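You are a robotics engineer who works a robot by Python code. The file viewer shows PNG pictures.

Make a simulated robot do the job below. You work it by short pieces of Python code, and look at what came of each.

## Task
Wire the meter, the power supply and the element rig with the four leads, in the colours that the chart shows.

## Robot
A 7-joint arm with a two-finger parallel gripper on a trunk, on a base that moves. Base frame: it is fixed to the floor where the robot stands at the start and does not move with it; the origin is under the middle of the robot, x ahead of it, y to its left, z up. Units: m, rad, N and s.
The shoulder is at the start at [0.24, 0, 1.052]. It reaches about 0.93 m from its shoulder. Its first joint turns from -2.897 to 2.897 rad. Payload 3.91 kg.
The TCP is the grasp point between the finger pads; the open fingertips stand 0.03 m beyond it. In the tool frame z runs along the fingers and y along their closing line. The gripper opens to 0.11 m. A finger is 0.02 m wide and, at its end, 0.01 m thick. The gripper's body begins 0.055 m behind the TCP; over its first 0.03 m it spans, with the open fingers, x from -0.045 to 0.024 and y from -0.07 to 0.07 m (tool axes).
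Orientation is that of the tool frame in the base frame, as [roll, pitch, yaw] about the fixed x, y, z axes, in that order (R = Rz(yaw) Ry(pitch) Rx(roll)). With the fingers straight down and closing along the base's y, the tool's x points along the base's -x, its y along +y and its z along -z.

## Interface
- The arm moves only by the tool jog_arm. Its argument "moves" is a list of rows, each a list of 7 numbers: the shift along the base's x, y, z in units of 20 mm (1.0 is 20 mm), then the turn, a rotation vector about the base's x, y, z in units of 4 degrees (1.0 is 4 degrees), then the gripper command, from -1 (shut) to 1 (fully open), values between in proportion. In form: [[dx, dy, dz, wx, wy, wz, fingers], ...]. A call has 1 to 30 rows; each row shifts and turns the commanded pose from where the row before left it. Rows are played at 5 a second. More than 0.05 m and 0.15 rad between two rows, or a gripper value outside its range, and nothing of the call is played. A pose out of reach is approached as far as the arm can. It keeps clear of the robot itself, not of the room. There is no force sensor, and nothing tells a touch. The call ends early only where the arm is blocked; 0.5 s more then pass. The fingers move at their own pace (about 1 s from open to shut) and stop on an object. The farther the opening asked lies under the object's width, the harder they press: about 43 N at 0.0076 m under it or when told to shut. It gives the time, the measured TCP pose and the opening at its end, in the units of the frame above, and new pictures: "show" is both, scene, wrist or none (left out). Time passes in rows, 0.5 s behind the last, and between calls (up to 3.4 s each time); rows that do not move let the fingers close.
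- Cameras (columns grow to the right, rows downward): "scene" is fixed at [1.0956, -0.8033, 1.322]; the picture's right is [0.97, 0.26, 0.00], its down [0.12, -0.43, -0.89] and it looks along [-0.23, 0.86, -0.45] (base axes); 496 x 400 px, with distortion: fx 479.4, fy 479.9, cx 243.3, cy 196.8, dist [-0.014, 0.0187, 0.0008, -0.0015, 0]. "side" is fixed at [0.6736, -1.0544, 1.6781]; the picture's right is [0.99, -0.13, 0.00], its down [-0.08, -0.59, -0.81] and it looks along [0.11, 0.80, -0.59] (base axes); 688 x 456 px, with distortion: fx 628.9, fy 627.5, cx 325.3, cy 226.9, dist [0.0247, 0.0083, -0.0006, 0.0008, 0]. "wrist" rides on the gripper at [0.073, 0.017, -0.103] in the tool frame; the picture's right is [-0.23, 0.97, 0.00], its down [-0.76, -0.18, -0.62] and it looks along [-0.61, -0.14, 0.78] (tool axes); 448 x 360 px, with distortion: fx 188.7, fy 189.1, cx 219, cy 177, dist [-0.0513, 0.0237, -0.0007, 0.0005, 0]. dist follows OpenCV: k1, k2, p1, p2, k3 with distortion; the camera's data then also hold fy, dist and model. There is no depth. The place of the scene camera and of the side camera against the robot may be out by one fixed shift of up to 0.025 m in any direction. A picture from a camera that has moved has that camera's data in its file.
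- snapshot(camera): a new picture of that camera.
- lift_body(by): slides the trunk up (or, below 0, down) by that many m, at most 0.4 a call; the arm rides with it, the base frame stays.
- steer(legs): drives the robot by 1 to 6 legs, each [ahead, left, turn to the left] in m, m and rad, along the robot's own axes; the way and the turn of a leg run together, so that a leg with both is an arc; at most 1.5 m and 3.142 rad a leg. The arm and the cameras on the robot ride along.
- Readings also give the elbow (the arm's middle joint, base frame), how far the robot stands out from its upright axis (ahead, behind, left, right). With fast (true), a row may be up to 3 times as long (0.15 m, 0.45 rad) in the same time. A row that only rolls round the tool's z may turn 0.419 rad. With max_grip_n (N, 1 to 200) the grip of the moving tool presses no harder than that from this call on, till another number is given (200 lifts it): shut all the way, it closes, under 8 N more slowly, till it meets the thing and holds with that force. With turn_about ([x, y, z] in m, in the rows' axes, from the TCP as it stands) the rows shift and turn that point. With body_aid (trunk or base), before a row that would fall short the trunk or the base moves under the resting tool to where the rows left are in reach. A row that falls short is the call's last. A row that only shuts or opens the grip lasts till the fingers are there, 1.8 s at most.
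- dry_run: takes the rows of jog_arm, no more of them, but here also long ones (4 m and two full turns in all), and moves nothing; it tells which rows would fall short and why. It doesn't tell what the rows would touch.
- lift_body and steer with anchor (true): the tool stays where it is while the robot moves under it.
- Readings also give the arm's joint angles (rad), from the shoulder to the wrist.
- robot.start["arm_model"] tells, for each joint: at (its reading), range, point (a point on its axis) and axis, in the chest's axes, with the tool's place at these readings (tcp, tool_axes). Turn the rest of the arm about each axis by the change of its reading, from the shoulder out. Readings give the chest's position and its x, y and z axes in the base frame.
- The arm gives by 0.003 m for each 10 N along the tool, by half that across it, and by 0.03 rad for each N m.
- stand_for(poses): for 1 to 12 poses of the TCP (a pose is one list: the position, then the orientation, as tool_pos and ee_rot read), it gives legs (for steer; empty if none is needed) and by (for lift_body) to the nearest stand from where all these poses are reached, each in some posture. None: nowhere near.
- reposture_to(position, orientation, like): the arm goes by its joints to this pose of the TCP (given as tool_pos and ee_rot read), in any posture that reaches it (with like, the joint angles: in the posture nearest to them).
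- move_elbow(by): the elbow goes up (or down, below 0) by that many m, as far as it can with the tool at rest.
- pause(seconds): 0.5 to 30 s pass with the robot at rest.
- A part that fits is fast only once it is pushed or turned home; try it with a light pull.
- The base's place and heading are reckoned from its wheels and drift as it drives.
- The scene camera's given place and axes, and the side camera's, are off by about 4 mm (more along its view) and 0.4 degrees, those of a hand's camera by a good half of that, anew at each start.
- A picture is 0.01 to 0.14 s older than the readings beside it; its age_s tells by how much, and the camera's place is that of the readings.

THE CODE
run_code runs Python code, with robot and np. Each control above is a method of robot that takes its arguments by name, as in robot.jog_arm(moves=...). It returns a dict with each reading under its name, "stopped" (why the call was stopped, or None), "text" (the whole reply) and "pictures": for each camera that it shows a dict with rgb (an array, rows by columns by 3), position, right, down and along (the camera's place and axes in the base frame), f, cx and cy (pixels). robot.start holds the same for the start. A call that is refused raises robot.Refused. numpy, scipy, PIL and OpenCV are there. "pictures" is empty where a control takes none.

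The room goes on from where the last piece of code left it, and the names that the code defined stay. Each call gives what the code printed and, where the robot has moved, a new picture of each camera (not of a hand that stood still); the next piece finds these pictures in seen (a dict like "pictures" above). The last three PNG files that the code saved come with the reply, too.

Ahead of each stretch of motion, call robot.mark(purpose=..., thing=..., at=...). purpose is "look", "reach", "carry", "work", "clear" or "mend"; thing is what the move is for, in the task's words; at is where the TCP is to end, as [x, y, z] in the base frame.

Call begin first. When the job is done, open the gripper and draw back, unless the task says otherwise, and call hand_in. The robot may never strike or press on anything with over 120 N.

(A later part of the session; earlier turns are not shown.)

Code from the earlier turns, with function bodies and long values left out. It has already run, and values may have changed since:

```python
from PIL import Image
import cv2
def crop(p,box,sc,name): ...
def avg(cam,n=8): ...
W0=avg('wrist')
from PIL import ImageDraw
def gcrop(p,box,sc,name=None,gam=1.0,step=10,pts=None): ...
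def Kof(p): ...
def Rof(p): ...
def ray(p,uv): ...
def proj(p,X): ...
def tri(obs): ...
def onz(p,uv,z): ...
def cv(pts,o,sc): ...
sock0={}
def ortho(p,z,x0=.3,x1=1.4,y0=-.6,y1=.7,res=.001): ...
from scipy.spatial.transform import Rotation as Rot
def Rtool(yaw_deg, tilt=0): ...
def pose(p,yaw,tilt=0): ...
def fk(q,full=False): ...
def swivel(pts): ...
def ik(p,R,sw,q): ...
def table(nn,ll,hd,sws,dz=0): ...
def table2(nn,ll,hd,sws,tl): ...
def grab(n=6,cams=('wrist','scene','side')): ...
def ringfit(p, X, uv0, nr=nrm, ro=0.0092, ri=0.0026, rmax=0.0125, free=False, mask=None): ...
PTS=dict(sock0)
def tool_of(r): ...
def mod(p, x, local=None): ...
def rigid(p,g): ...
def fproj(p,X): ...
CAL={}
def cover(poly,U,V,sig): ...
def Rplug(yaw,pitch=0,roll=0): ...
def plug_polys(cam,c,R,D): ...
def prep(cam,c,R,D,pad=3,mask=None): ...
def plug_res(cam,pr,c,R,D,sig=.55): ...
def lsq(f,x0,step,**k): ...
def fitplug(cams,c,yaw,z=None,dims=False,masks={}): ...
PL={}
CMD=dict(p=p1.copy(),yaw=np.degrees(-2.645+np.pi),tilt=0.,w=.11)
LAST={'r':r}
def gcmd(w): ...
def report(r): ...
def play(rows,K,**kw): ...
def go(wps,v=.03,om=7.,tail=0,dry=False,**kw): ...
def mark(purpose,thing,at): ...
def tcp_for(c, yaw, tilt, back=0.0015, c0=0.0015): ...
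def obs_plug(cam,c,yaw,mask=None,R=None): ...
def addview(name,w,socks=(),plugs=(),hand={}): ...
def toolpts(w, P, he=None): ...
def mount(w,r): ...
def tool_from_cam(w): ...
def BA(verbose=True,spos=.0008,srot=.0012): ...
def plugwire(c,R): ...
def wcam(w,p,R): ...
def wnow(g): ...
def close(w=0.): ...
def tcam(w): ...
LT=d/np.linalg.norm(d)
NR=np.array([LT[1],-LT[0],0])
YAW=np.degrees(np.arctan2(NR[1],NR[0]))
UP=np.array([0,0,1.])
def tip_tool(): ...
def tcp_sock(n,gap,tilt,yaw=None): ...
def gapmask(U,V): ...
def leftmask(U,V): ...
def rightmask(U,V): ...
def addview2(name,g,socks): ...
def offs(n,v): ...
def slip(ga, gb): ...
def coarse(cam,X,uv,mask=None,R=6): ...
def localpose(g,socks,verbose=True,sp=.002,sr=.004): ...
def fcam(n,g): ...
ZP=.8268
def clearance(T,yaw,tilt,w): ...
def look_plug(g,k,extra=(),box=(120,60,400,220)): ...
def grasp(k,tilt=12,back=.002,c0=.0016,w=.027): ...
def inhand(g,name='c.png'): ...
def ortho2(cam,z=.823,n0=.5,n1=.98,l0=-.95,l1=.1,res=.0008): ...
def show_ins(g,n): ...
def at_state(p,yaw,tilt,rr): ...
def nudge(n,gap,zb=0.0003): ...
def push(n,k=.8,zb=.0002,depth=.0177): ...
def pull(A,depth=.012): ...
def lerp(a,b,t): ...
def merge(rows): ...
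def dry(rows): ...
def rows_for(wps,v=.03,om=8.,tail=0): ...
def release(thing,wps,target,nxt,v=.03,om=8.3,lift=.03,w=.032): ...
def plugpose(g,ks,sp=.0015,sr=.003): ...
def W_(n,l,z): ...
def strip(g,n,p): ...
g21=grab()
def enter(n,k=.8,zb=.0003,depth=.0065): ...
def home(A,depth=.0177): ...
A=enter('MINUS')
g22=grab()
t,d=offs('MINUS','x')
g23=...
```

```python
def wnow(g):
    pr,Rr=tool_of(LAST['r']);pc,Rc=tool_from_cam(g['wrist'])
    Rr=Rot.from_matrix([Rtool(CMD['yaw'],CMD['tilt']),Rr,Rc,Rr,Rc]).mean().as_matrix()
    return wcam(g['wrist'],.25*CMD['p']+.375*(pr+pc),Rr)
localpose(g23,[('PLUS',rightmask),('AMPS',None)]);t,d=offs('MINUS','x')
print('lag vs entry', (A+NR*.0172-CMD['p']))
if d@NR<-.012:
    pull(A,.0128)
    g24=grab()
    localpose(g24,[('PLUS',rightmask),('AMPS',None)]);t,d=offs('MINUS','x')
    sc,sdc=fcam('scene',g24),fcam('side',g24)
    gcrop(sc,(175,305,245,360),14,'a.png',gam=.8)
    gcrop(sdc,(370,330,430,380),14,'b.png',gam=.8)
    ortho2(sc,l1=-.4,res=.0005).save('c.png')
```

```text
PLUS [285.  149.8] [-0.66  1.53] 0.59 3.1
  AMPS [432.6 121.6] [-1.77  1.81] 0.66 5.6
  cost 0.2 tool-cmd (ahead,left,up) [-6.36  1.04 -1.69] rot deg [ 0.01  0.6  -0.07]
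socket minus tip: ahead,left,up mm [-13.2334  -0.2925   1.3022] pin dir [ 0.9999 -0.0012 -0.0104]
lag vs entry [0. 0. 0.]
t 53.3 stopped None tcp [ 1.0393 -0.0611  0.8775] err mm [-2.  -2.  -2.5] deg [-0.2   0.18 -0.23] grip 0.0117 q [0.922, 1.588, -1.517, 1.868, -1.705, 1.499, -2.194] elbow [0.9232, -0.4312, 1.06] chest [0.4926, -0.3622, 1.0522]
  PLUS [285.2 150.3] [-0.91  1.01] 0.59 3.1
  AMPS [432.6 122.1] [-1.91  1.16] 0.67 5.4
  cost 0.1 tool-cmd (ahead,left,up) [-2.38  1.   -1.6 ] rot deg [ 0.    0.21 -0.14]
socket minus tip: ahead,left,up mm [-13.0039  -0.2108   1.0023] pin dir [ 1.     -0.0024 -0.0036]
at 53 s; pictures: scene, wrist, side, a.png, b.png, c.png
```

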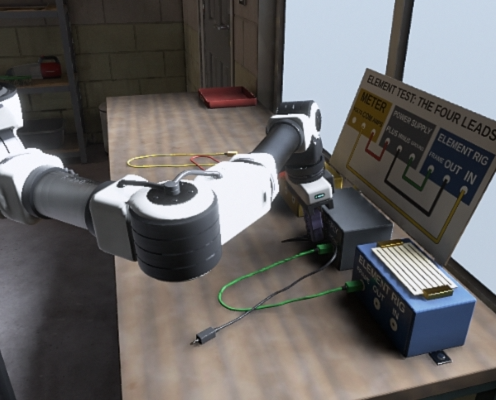

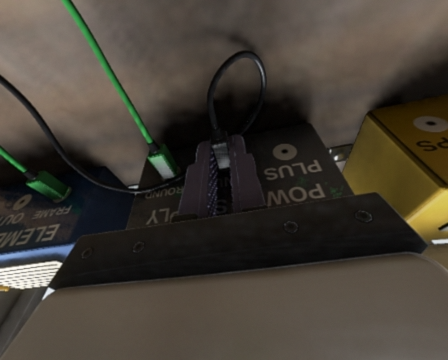

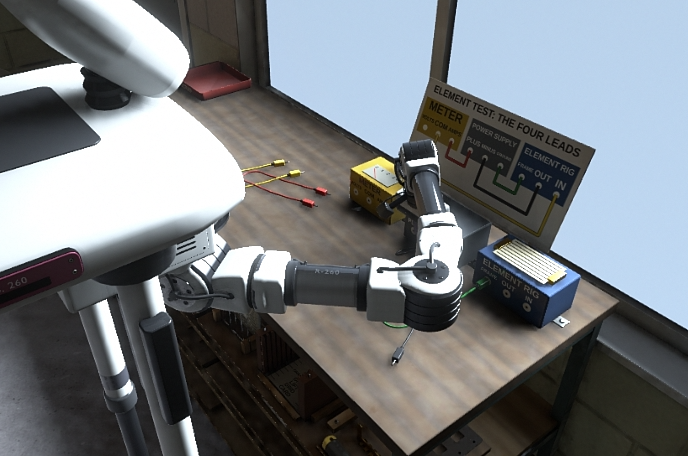

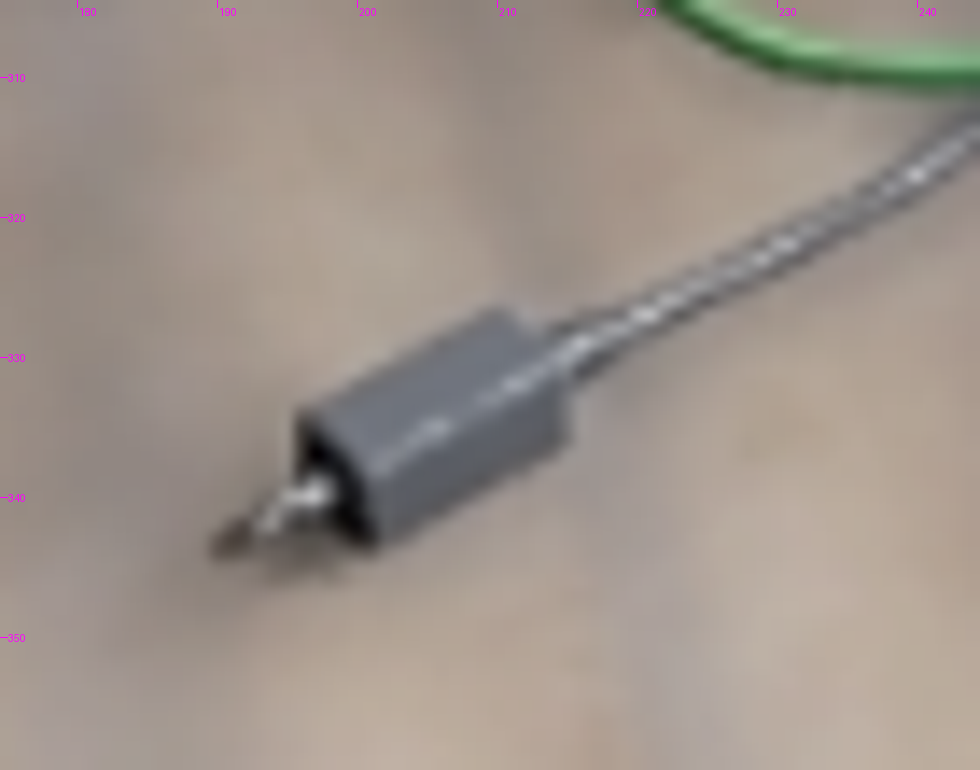

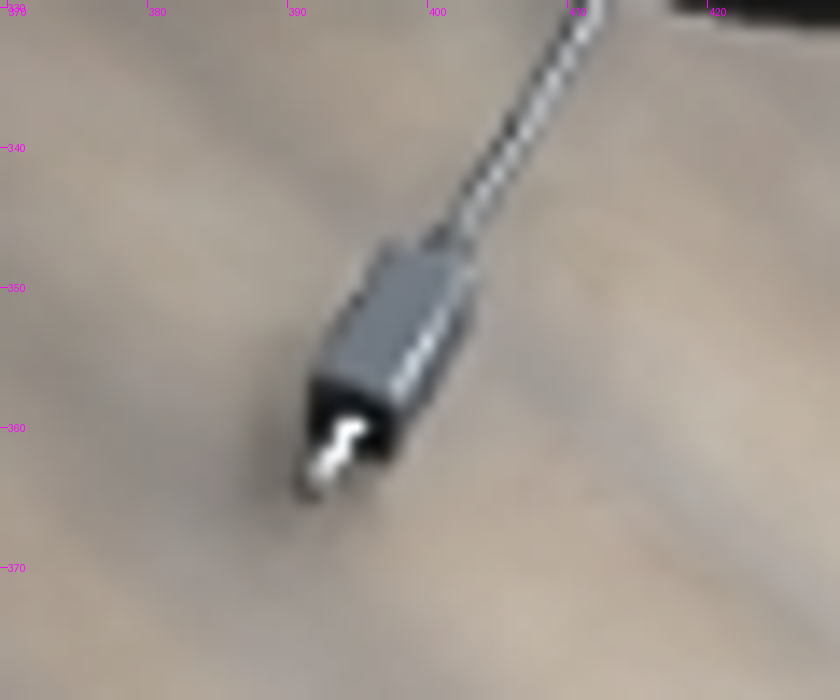

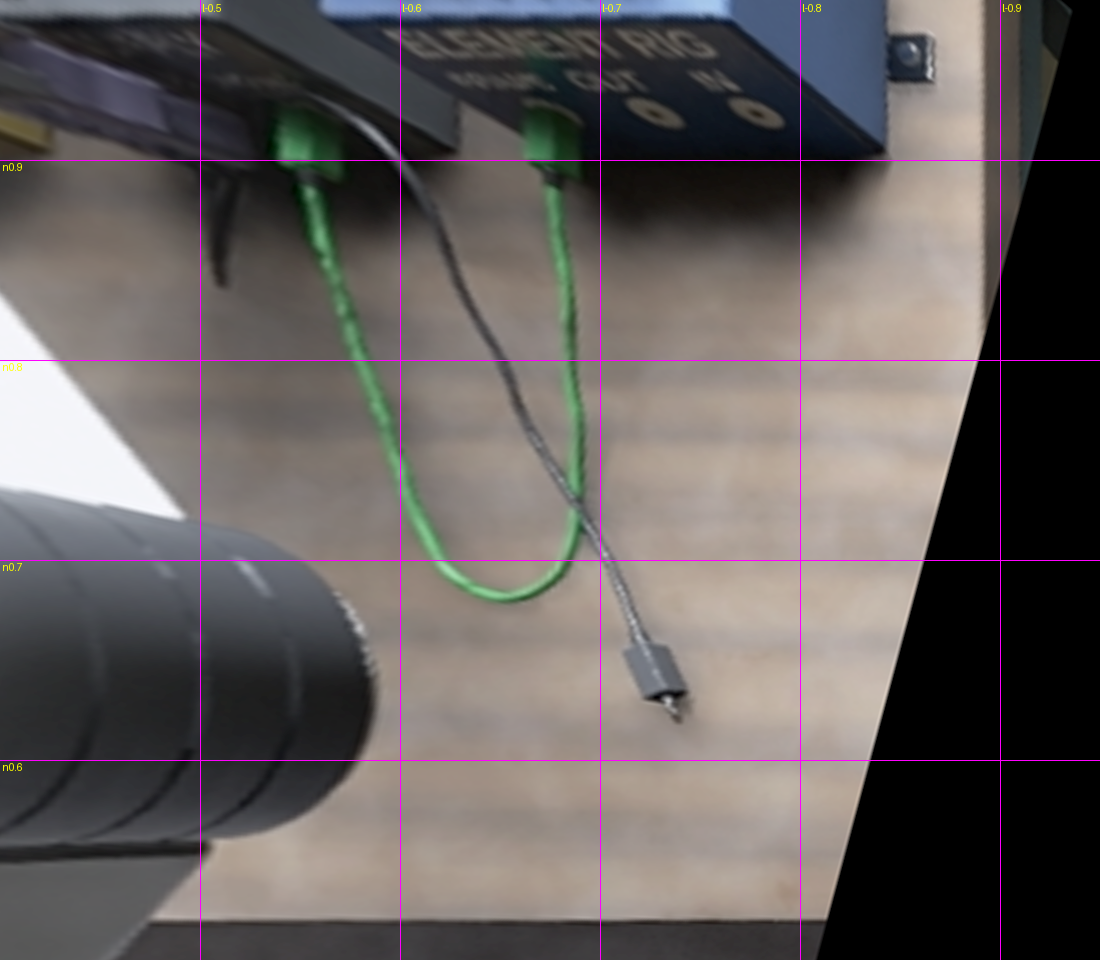

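```python
t=tri([(sc,cv((208,553),(175,305),14)),(sdc,cv((302,497),(370,330),14))])[0];h=tri([(sc,cv((615,330),(175,305),14)),(sdc,cv((470,215),(370,330),14))])[0]
yw=np.arctan2(*(t-h)[1::-1]);c=t-Rplug(yw)[:,0]*.026;print(t,h,np.degrees(yw))
c,yw,_,e=fitplug([sc,sdc],c,yw,z=ZP);print(c,np.degrees(yw),e);PL['K2']=(c,yw);PTS['K2c']=c.copy()
CMD['p']=CMD['p']+W_(-.0015,.0005,-.001)
yd=np.degrees(yw);T=tcp_for(c,yd,12,.002,.0016);H=T-Rtool(yd,12)[:,2]*.028
p0=CMD['p'].copy();m1=p0-NR*.06+UP*.06-LT*.03
wps=[(m1,YAW-35,10,.03),(lerp(m1,H,.7)+UP*.02,-90,10,.032),(H,yd,12,.032)]
r=release('black lead',wps,T,'black lead',w=.026)
g25=grab()
look_plug(g25,'K2',box=(130,60,330,200))
gcrop(g25['scene'],(260,205,390,305),9,'b.png',gam=.55)
```

```text
[ 0.8981 -0.3568  0.8268] [ 0.93   -0.3169  0.8293] -128.61506743298895
[ 0.9153 -0.3348  0.8268] -126.05377592606523 0.8827957125187529
24 rows: every row is in reach
opened 0.0255 55.1 21
t 59.5 stopped None tcp [ 0.9236 -0.3245  0.8822] err mm [ 0.3 -0.7  1. ] deg [ 0.2  -0.26 -0.07] grip 0.0318 q [1.573, 1.778, -1.573, 2.26, -1.365, 1.641, 0.232] elbow [0.7747, -0.6063, 1.1226] chest [0.4918, -0.3612, 1.0498]
K2 [ 0.9156 -0.3345  0.8268] -126.2 moved mm [0.2 0.3 0. ] 0.48
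at 60 s; pictures: scene, wrist, side, a.png, b.png
```

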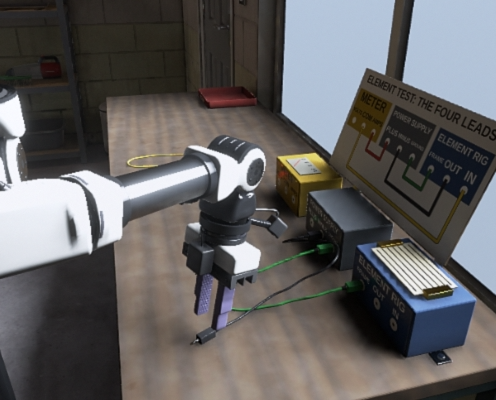

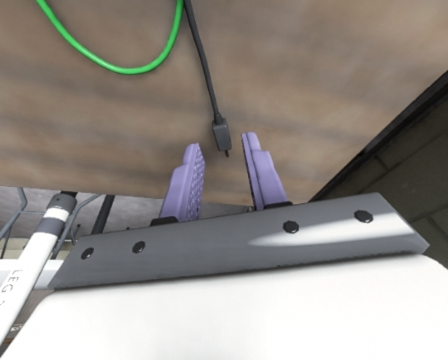

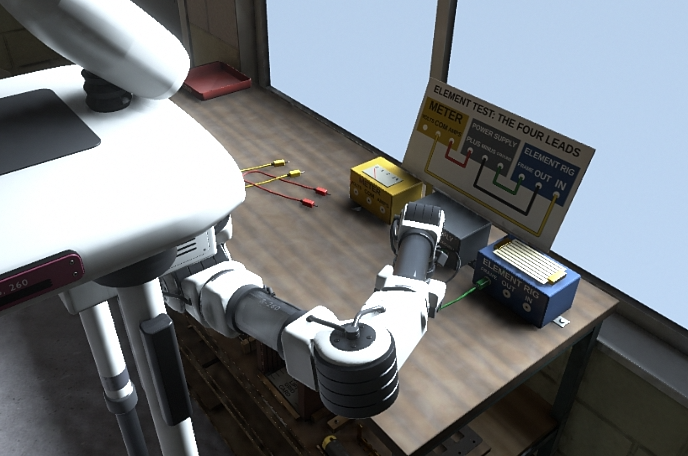

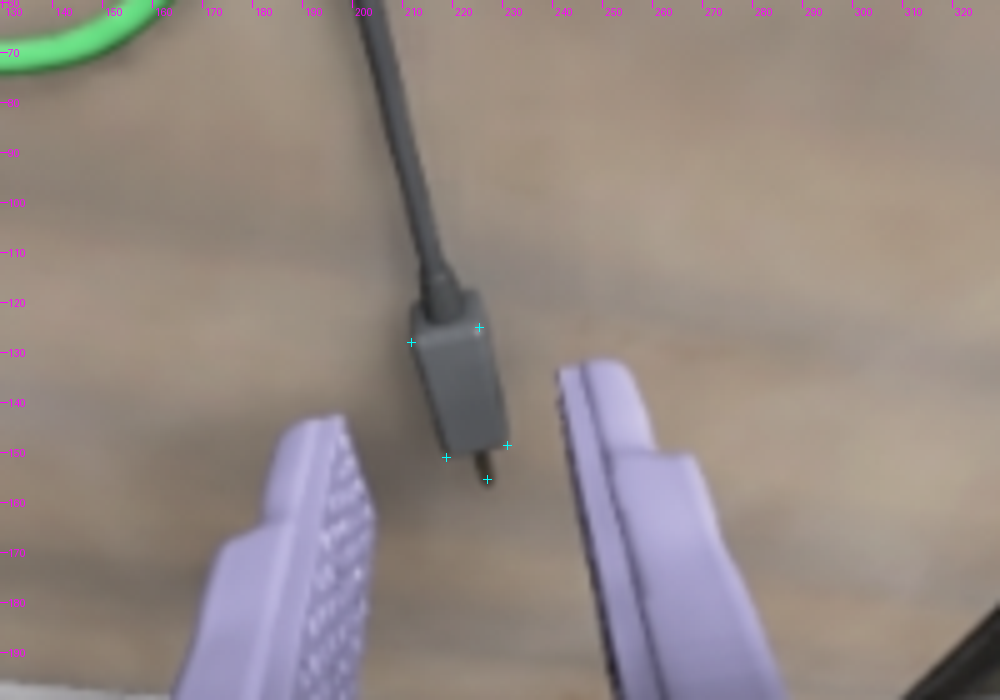

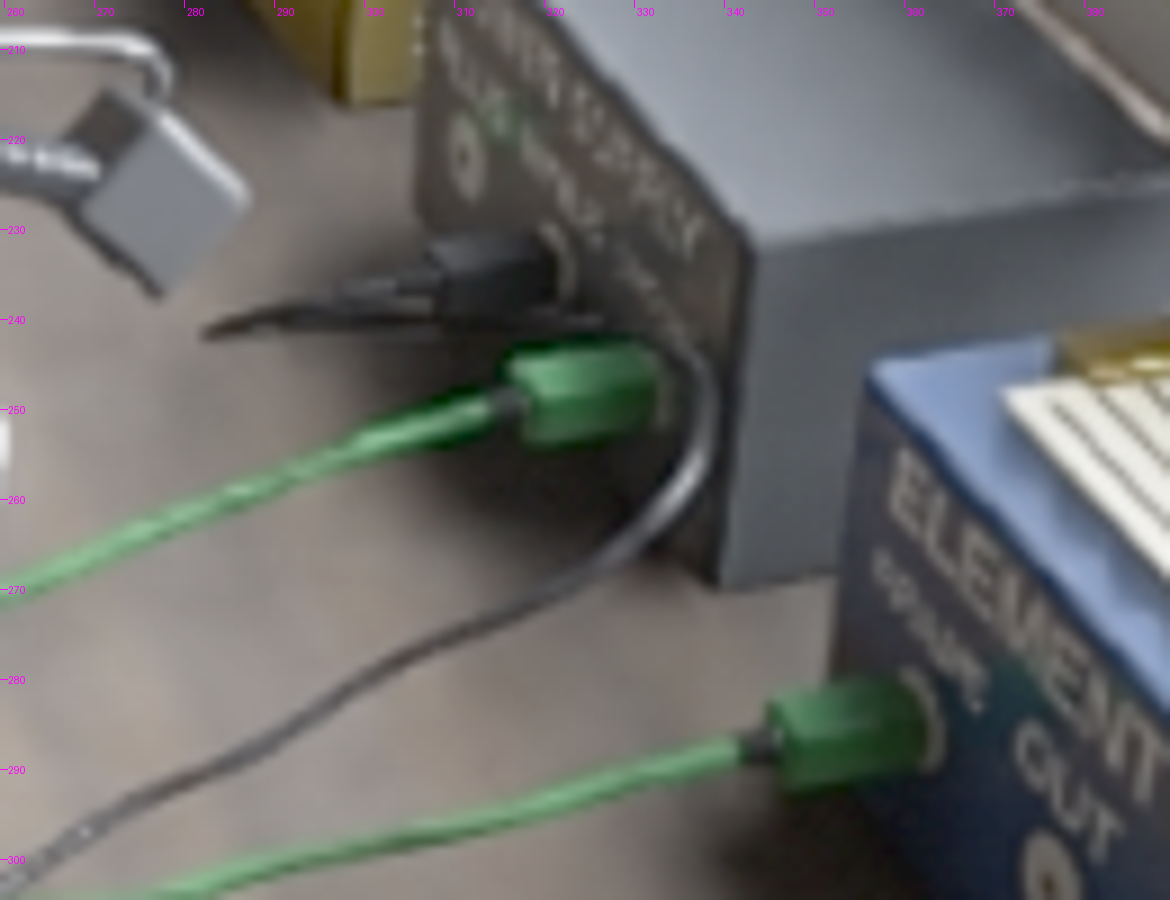

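```python
r=grasp('K2',back=.0028,c0=.0012)
g26=grab();inhand(g26,'a.png')
gcrop(g26['scene'],(175,290,255,360),12,'b.png',gam=.7)
```

```text
clear [np.float64(189.5), np.float64(217.4)]
t 61.4 stopped None tcp [ 0.92   -0.3281  0.8547] err mm [-0.6 -0.5  1.3] deg [ 0.17 -0.1   0.12] grip 0.0117 q [1.571, 1.749, -1.639, 2.276, -1.429, 1.606, 0.241] elbow [0.7801, -0.6086, 1.1112] chest [0.4918, -0.3612, 1.0497]
in hand: plug further forward by mm [1.22]
at 61 s; pictures: scene, wrist, side, a.png, b.png
```

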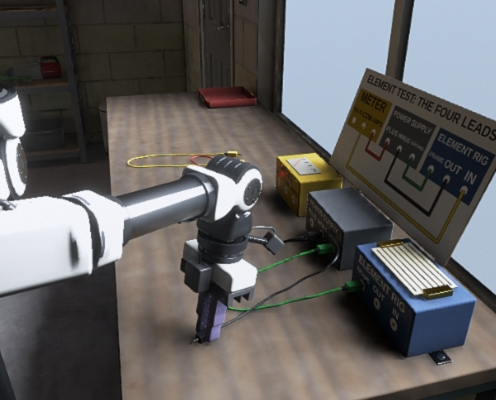

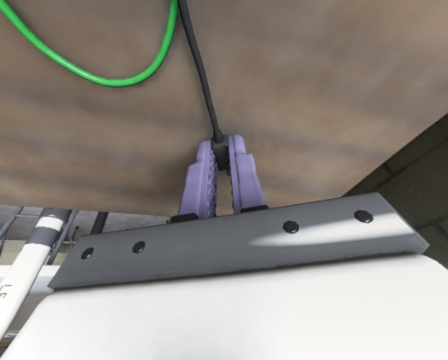

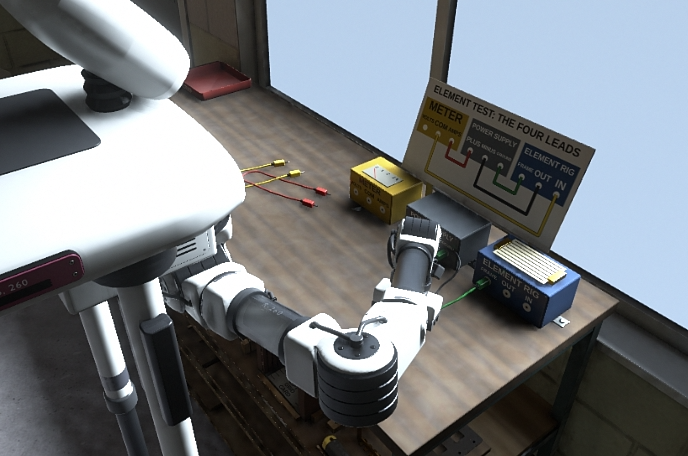

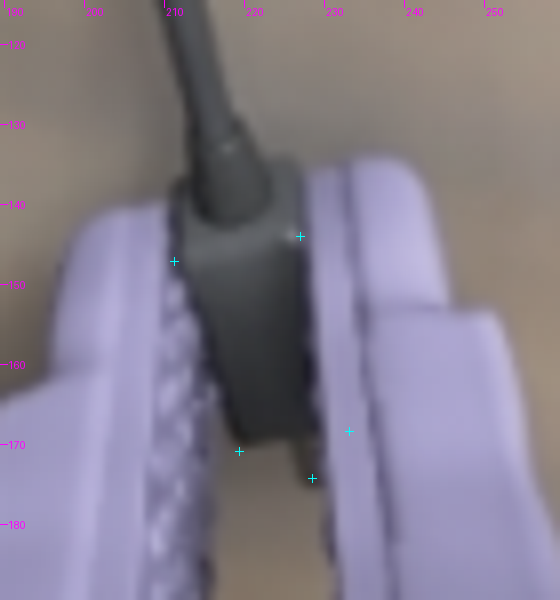

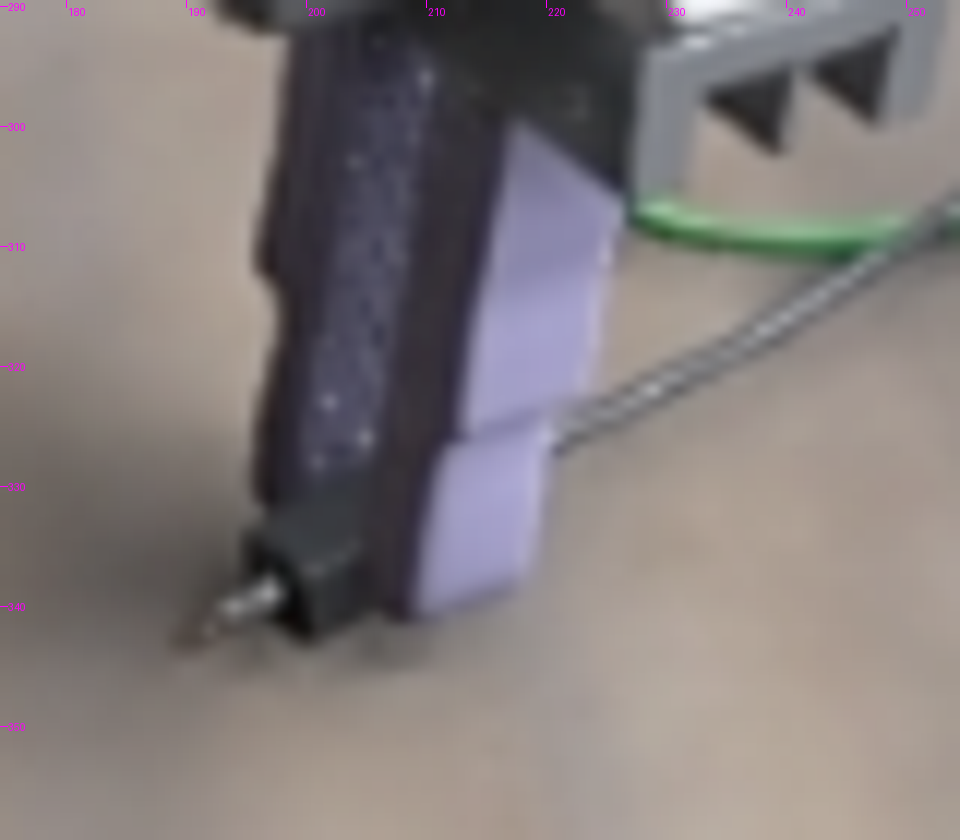

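```python
p0=CMD['p'].copy();E=tcp_sock('OUT',.007,12)
wps=[(p0+UP*.025+W_(.004,-.008,0),CMD['yaw']+10,12,0),(W_(.70,-.785,.90),-62,12,0),(W_(.775,-.785,.897),2,12,0),(E-NR*.03+UP*.002,YAW,12,0),(E,YAW,12,0)]
rows,K=rows_for(wps,.025,8.4,tail=2);dry(rows)
mark('carry','black lead',tcp_sock('OUT',-.013,12))
r=play(rows,K)
g27=grab()
gcrop(g27['wrist'],(0,20,448,230),3,'c.png',gam=.7)
localpose(g27,[('IN',leftmask),('OUT',gapmask)]);offs('OUT','x');show_ins(g27,'OUT')
sc=CAL['cams']['scene'];p,R=CAL['tools']['x'];strip(g27,'OUT',p+R@tip_tool()).resize((768,576)).save('a.png')
```

```text
24 rows: every row is in reach
t 66.3 stopped None tcp [ 1.1184 -0.2543  0.879 ] err mm [-0.5  0.1  0.1] deg [-0.22 -0.02  0.03] grip 0.0117 q [1.314, 1.637, -1.55, 1.792, -1.602, 1.395, -2.656] elbow [0.8511, -0.5497, 1.074] chest [0.4918, -0.3613, 1.0503]
  IN [180.4 187.7] [-0.3   0.13] 0.65 2.1
  OUT [229.5 179.1] [-0.48  0.35] 0.57 2.3
  cost 0.1 tool-cmd (ahead,left,up) [-0.77  1.01  0.52] rot deg [-0.14  0.08  0.  ]
socket minus tip: ahead,left,up mm [ 7.8059 -0.9467 -0.4654] pin dir [ 1.      0.0001 -0.0015]
at 66 s; pictures: scene, wrist, side, c.png, b.png, a.png
```

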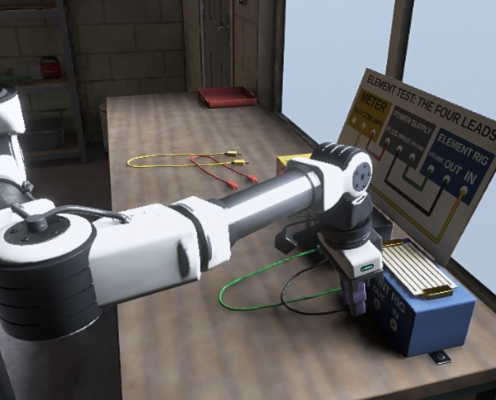

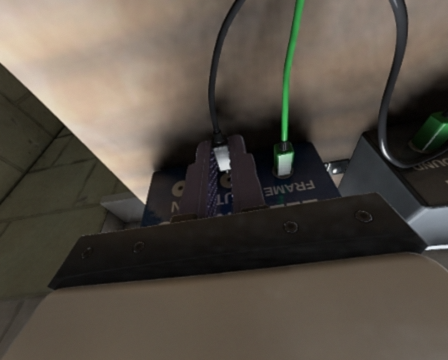

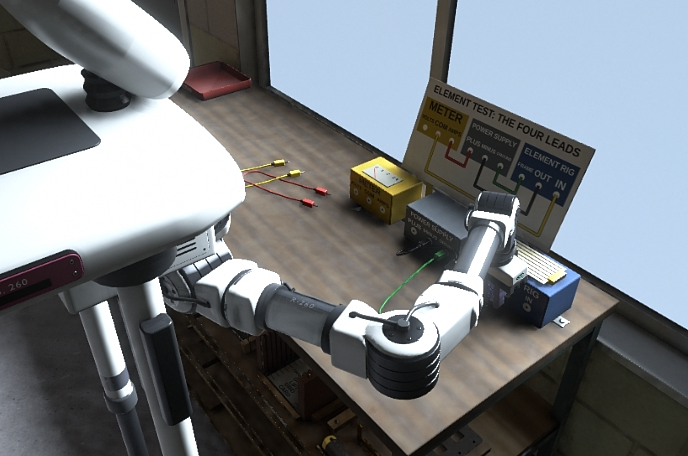

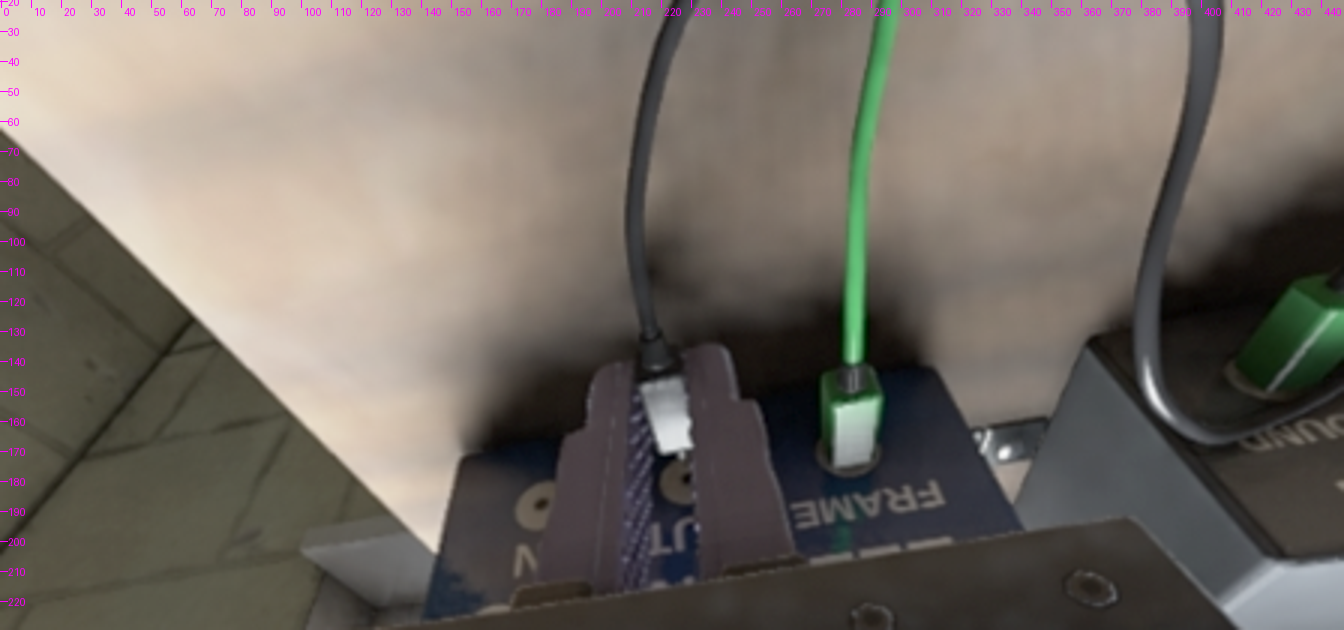

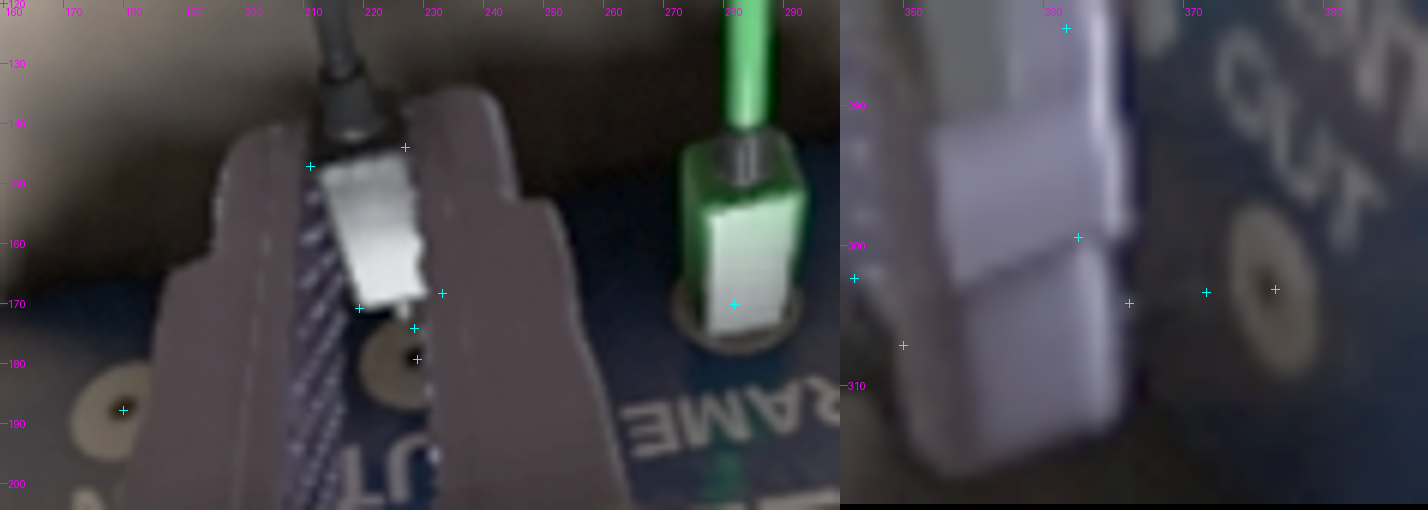

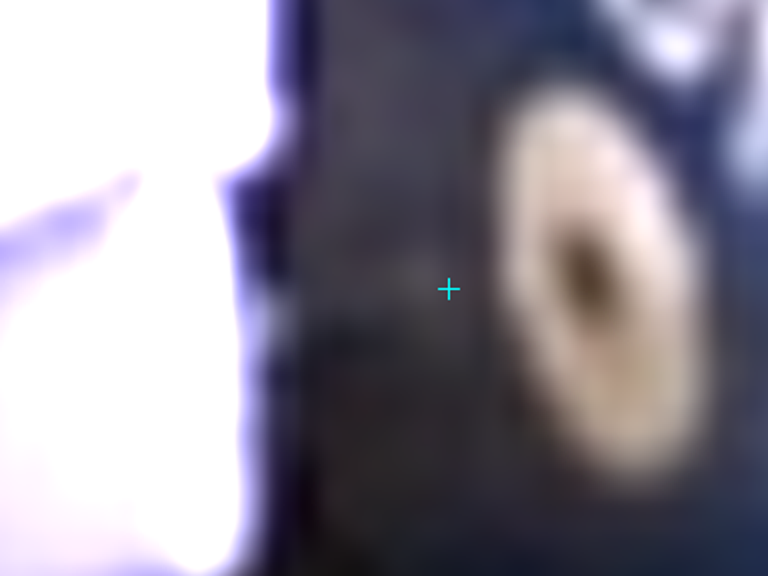

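```python
gs=grab(24,cams=('scene',))
def strip2(g,p,lo,hi):
    u,v=fproj(sc,p)[0];M=np.float32([[32,0,-(u-8)*32],[0,32,-(v-5)*32]])
    a=cv2.warpAffine(g['scene']['fl'].astype(np.float32),M,(16*32,10*32),flags=cv2.INTER_CUBIC)
    im=Image.fromarray((np.clip((a-lo)/(hi-lo),0,1)*255).astype(np.uint8));d=ImageDraw.Draw(im)
    q=(fproj(sc,p-NR*.009)[0]-[u-8,v-5])*32
    for x,y in[(256,160),q]: d.line([x-5,y,x+5,y],fill=(0,255,255));d.line([x,y-5,x,y+5],fill=(0,255,255))
    return im
strip2(gs,p+R@tip_tool(),3,20).resize((1024,640)).save('a.png')
print(np.round(gs['scene']['fl'].mean(2)[299:309,364:374],1));print(fproj(sc,p+R@tip_tool()),fproj(sc,PTS['OUT']),ringfit(gs['scene'],sock0['OUT'],(376.5,303.2),ro=.0091,ri=.0027))
```

```text
[[ 60.6  77.3  38.9  14.   12.8  13.6  13.2  12.9  12.3  14.2]
 [ 58.6  33.8  14.7  11.2  12.3  12.   12.   12.4  11.6  15.8]
 [ 77.7  25.5   8.3  11.1  11.3  10.8  10.9  11.3  10.5  15. ]
 [ 93.2  33.8   8.1  10.2  11.   10.6  10.7  11.8  10.8  13.3]
 [103.5  40.8  12.4  10.5  11.   11.3  11.8  13.8  12.4  14. ]
 [106.7  46.1  26.   13.1  10.   10.5  10.8  11.8  11.5  12.4]
 [103.9  53.   25.9  10.9   6.2   6.8   8.2  10.   10.7   9.7]
 [ 99.4  53.4  16.2   7.    6.6   7.2   7.6   8.5   9.3   9.4]
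 [ 95.1  54.   18.    8.    6.5   6.6   6.9   7.2   7.9   8.9]
 [ 88.9  49.5  16.3   6.9   6.6   6.6   7.5   7.6   7.8   9.2]]
[[371.6835 303.4138]] [[376.5886 303.1812]] (array([376.3445, 303.1839,   0.4479]), np.float64(3.0236794804989673))
at 66 s; pictures: a.png
```

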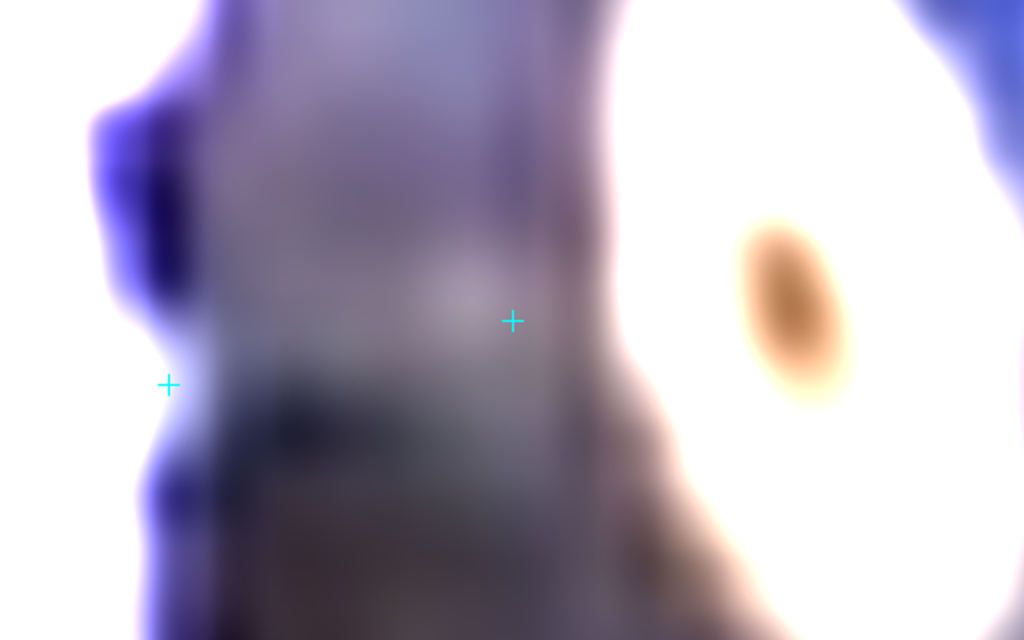

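```python
mark('work','black lead',tcp_sock('OUT',-.013,12))
A=enter('OUT',k=.55,zb=0.0002)
g28=grab()
localpose(g28,[('IN',leftmask)]);t,d=offs('OUT','x')
if d@NR<-.0035:
    home(A,.0172)
    g29=grab()
    localpose(g29,[('IN',leftmask)]);t,d=offs('OUT','x');show_ins(g29,'OUT')
else: show_ins(g28,'OUT')
```

```text
socket minus tip: ahead,left,up mm [ 7.8059 -0.9467 -0.4654] pin dir [ 1.      0.0001 -0.0015]
t 67.7 stopped None tcp [ 1.1299 -0.2486  0.8793] err mm [-1.8 -0.5  0.7] deg [0.02 0.04 0.19] grip 0.0117 q [1.285, 1.635, -1.552, 1.747, -1.6, 1.391, -2.676] elbow [0.8588, -0.5451, 1.0743] chest [0.4915, -0.3623, 1.0506]
  IN [175.3 179.4] [0.34 0.39] 0.57 2.2
  cost 0.0 tool-cmd (ahead,left,up) [-1.78  0.3   0.43] rot deg [0.02 0.   0.09]
socket minus tip: ahead,left,up mm [-5.5219  0.1567 -0.0592] pin dir [ 1.      0.0016 -0.    ]
t 68.8 stopped None tcp [ 1.1368 -0.2462  0.8793] err mm [-4.3 -3.3  0.7] deg [-0.31  0.64  0.14] grip 0.0117 q [1.257, 1.637, -1.553, 1.707, -1.59, 1.401, -2.688] elbow [0.8635, -0.5381, 1.0762] chest [0.49, -0.3635, 1.0505]
  IN [172.4 173.9] [0.23 0.98] 0.61 2.6
  cost 0.1 tool-cmd (ahead,left,up) [-4.52 -0.14  0.03] rot deg [0.02 0.56 0.06]
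socket minus tip: ahead,left,up mm [-13.2215   0.6124   0.6799] pin dir [ 1.      0.001  -0.0098]
at 69 s; pictures: scene, wrist, side, b.png
```

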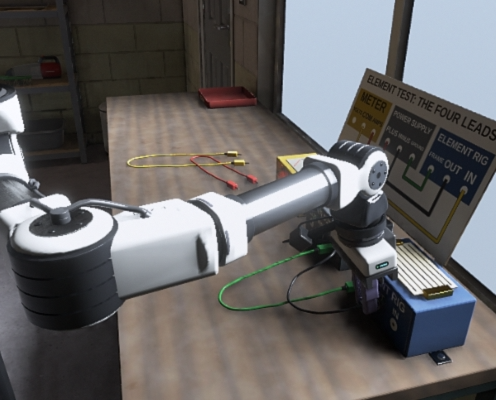

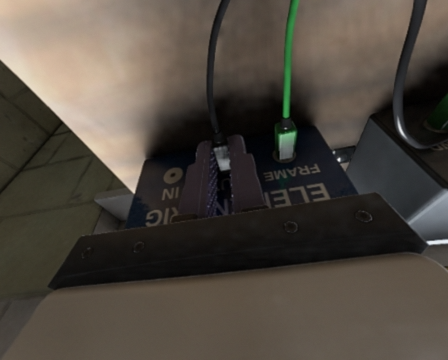

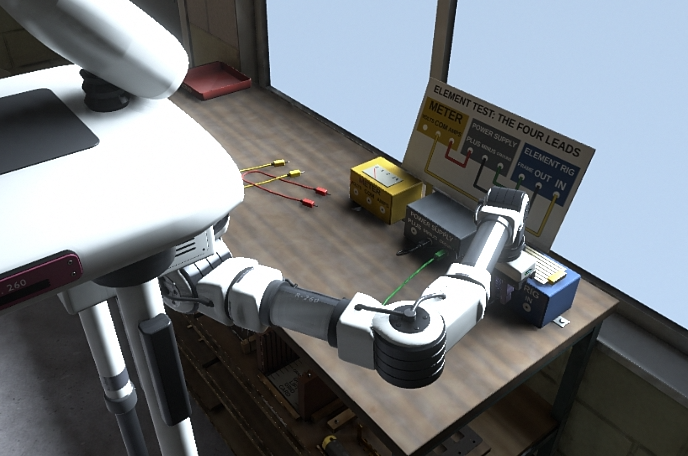

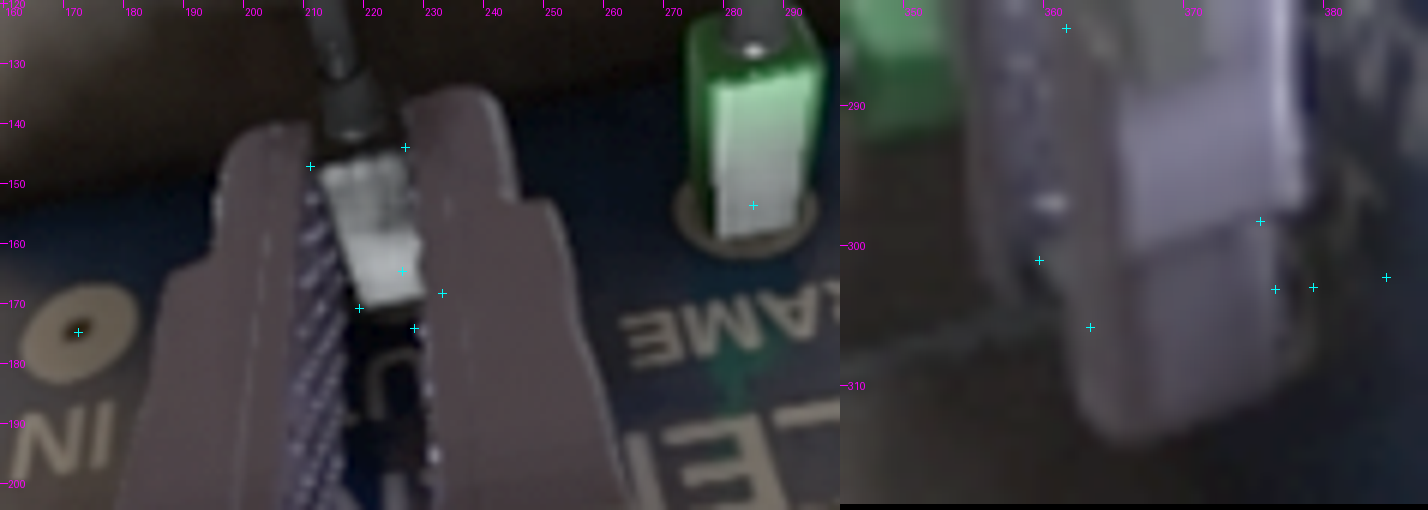

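```python
pull(A,.012)
g30=grab()
localpose(g30,[('IN',leftmask)]);t,d=offs('OUT','x')
ortho2(fcam('side',g30),n0=.5,n1=.96,l0=-.6,l1=.15,res=.0005).save('a.png')
for k in('R1','R2','Y1','Y2'):
    print(k,PTS[k+'c']@NR,PTS[k+'c']@LT,np.degrees(PL[k][1])-YAW)
gcrop(W0,(330,50,430,150),10,'b.png')
```

```text
t 69.4 stopped None tcp [ 1.1367 -0.2463  0.8791] err mm [ 0.2 -0.9  0.5] deg [-0.23  0.23  0.05] grip 0.0117 q [1.262, 1.637, -1.553, 1.717, -1.595, 1.396, -2.684] elbow [0.8627, -0.5391, 1.0756] chest [0.4913, -0.3623, 1.051]
  IN [172.7 174.7] [-0.08  0.21] 0.6 2.6
  cost 0.0 tool-cmd (ahead,left,up) [0.14 0.09 0.22] rot deg [-0.04  0.23  0.05]
socket minus tip: ahead,left,up mm [-12.8392   0.4112   0.2909] pin dir [ 1.      0.0009 -0.0041]
R1 0.859418734641792 -0.22066894584708371 -66.80301512467543
R2 0.8030836558843277 -0.24233929560017806 -66.72592550235842
Y1 0.8528917408454028 -0.04256912356463186 -23.563241142024253
Y2 0.8554790366312611 -0.1110599918437129 -16.678244075646496
at 69 s; pictures: scene, wrist, side, a.png, b.png
```

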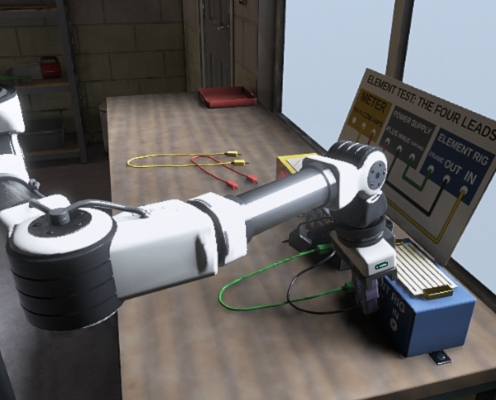

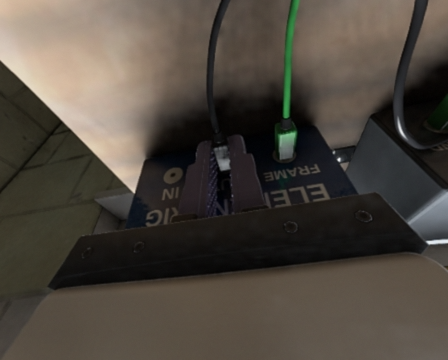

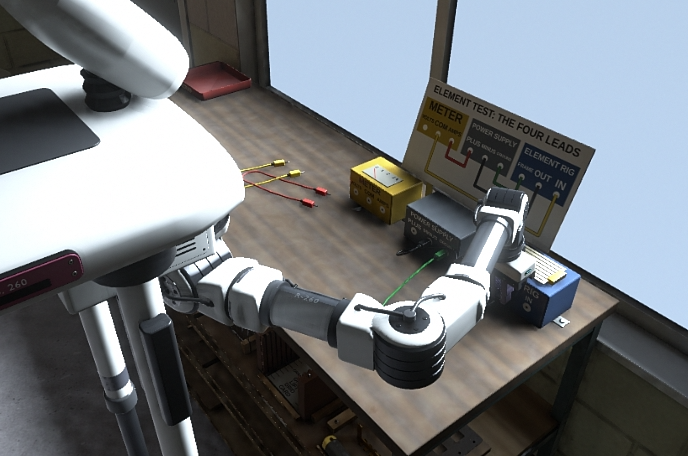

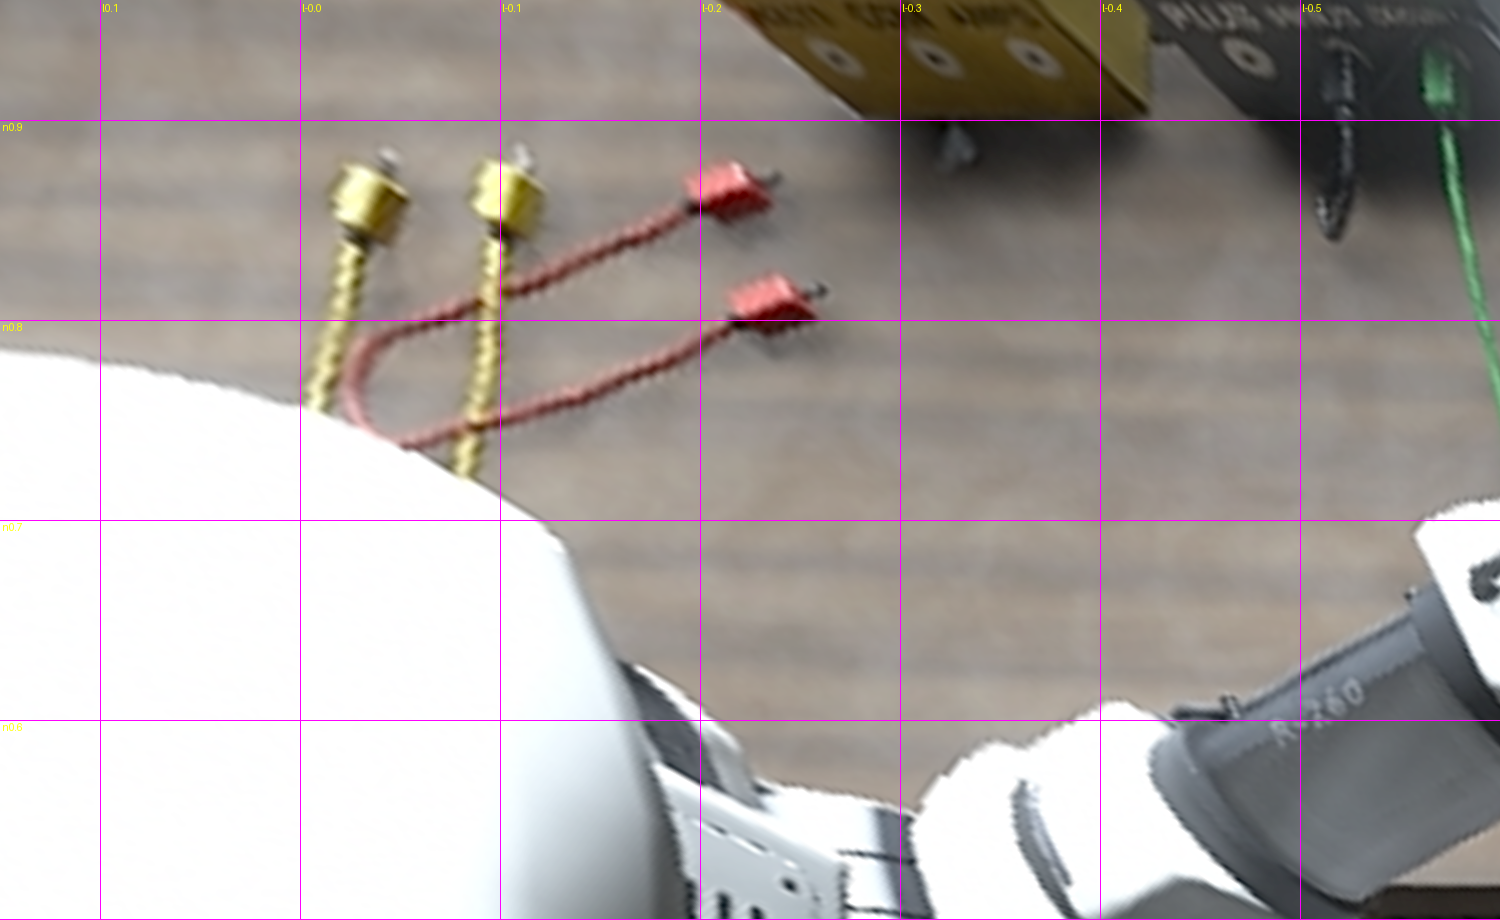

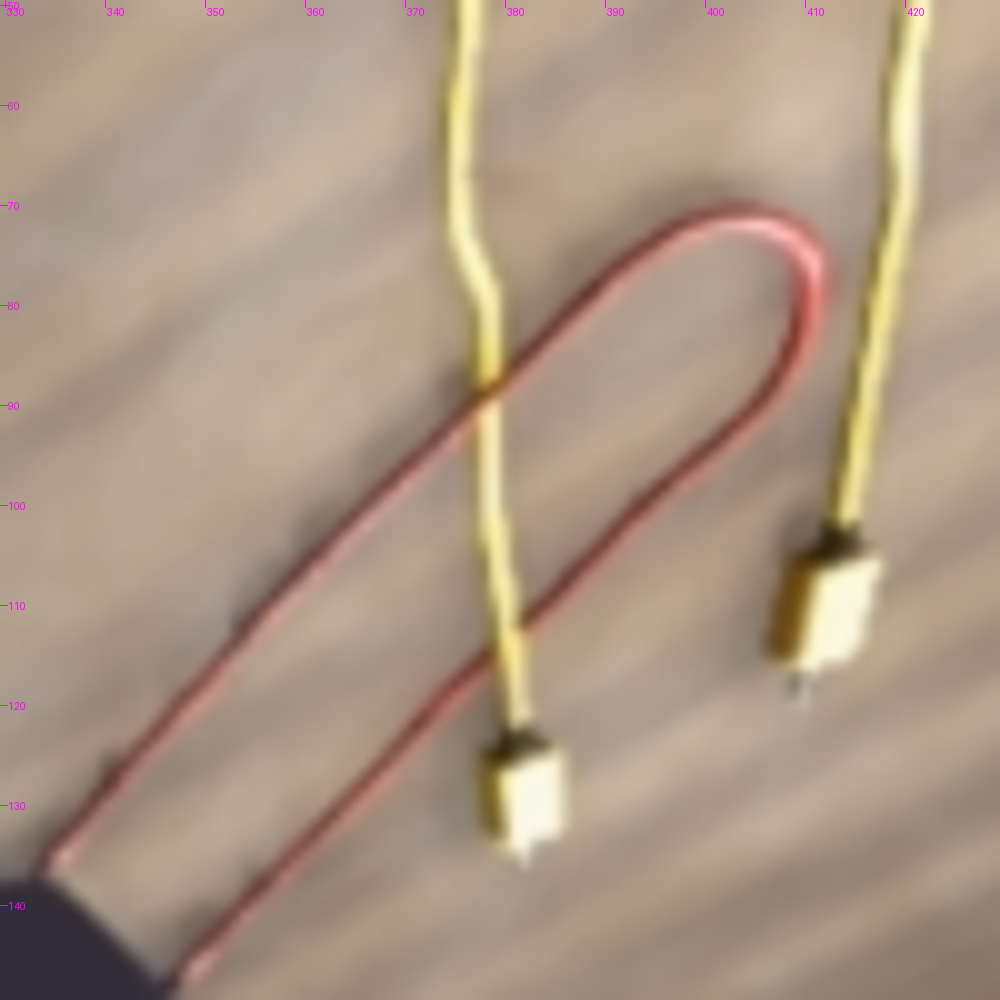

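```python
sc,sdc=fcam('scene',g30),fcam('side',g30)
c,yw,_,e=fitplug([sc,sdc],PTS['R2c'],PL['R2'][1],z=ZP);print(c,np.degrees(yw),e)
c=PTS['R2c'].copy();PL['R2']=(c,yw)
yd=np.degrees(yw);T=tcp_for(c,yd,12,.002,.0016);H=T-Rtool(yd,12)[:,2]*.028
p0=CMD['p'].copy()
wps=[(W_(.83,-.69,.94),20,12,.032),(W_(.80,-.36,.935),-25,12,.032),(H,yd,12,.032)]
r=release('black lead',wps,T,'red lead',v=.04,w=.028)
g31=grab()
p,R=plugpose(g31,['R1','R2'])
look_plug(g31,'R2',box=(130,40,330,200))
gcrop(g31['scene'],(260,205,410,330),8,'b.png',gam=.55)
```

```text
[0.8208 0.1721 0.8268] -37.498474065671076 0.6312998434940332
20 rows: every row is in reach
opened 0.0276 71.1 17
t 74.8 stopped None tcp [0.8081 0.1813 0.8802] err mm [-2.2  1.3 -1.1] deg [-0.21  0.05 -0.22] grip 0.0315 q [0.061, 1.805, -1.735, 1.574, -1.433, 1.595, -0.504] elbow [0.8797, -0.1345, 1.1284] chest [0.4919, -0.3624, 1.0516]
cost 1.491818582995502 tool-cmd xyz [-1.7875 -0.5336 -1.1018] cam-implied [-2.3423  1.1221 -0.3748]
R2 [0.821  0.1728 0.8268] -40.8 moved mm [-0.1  1.  -0.1] 1.42
at 75 s; pictures: scene, wrist, side, a.png, b.png
```

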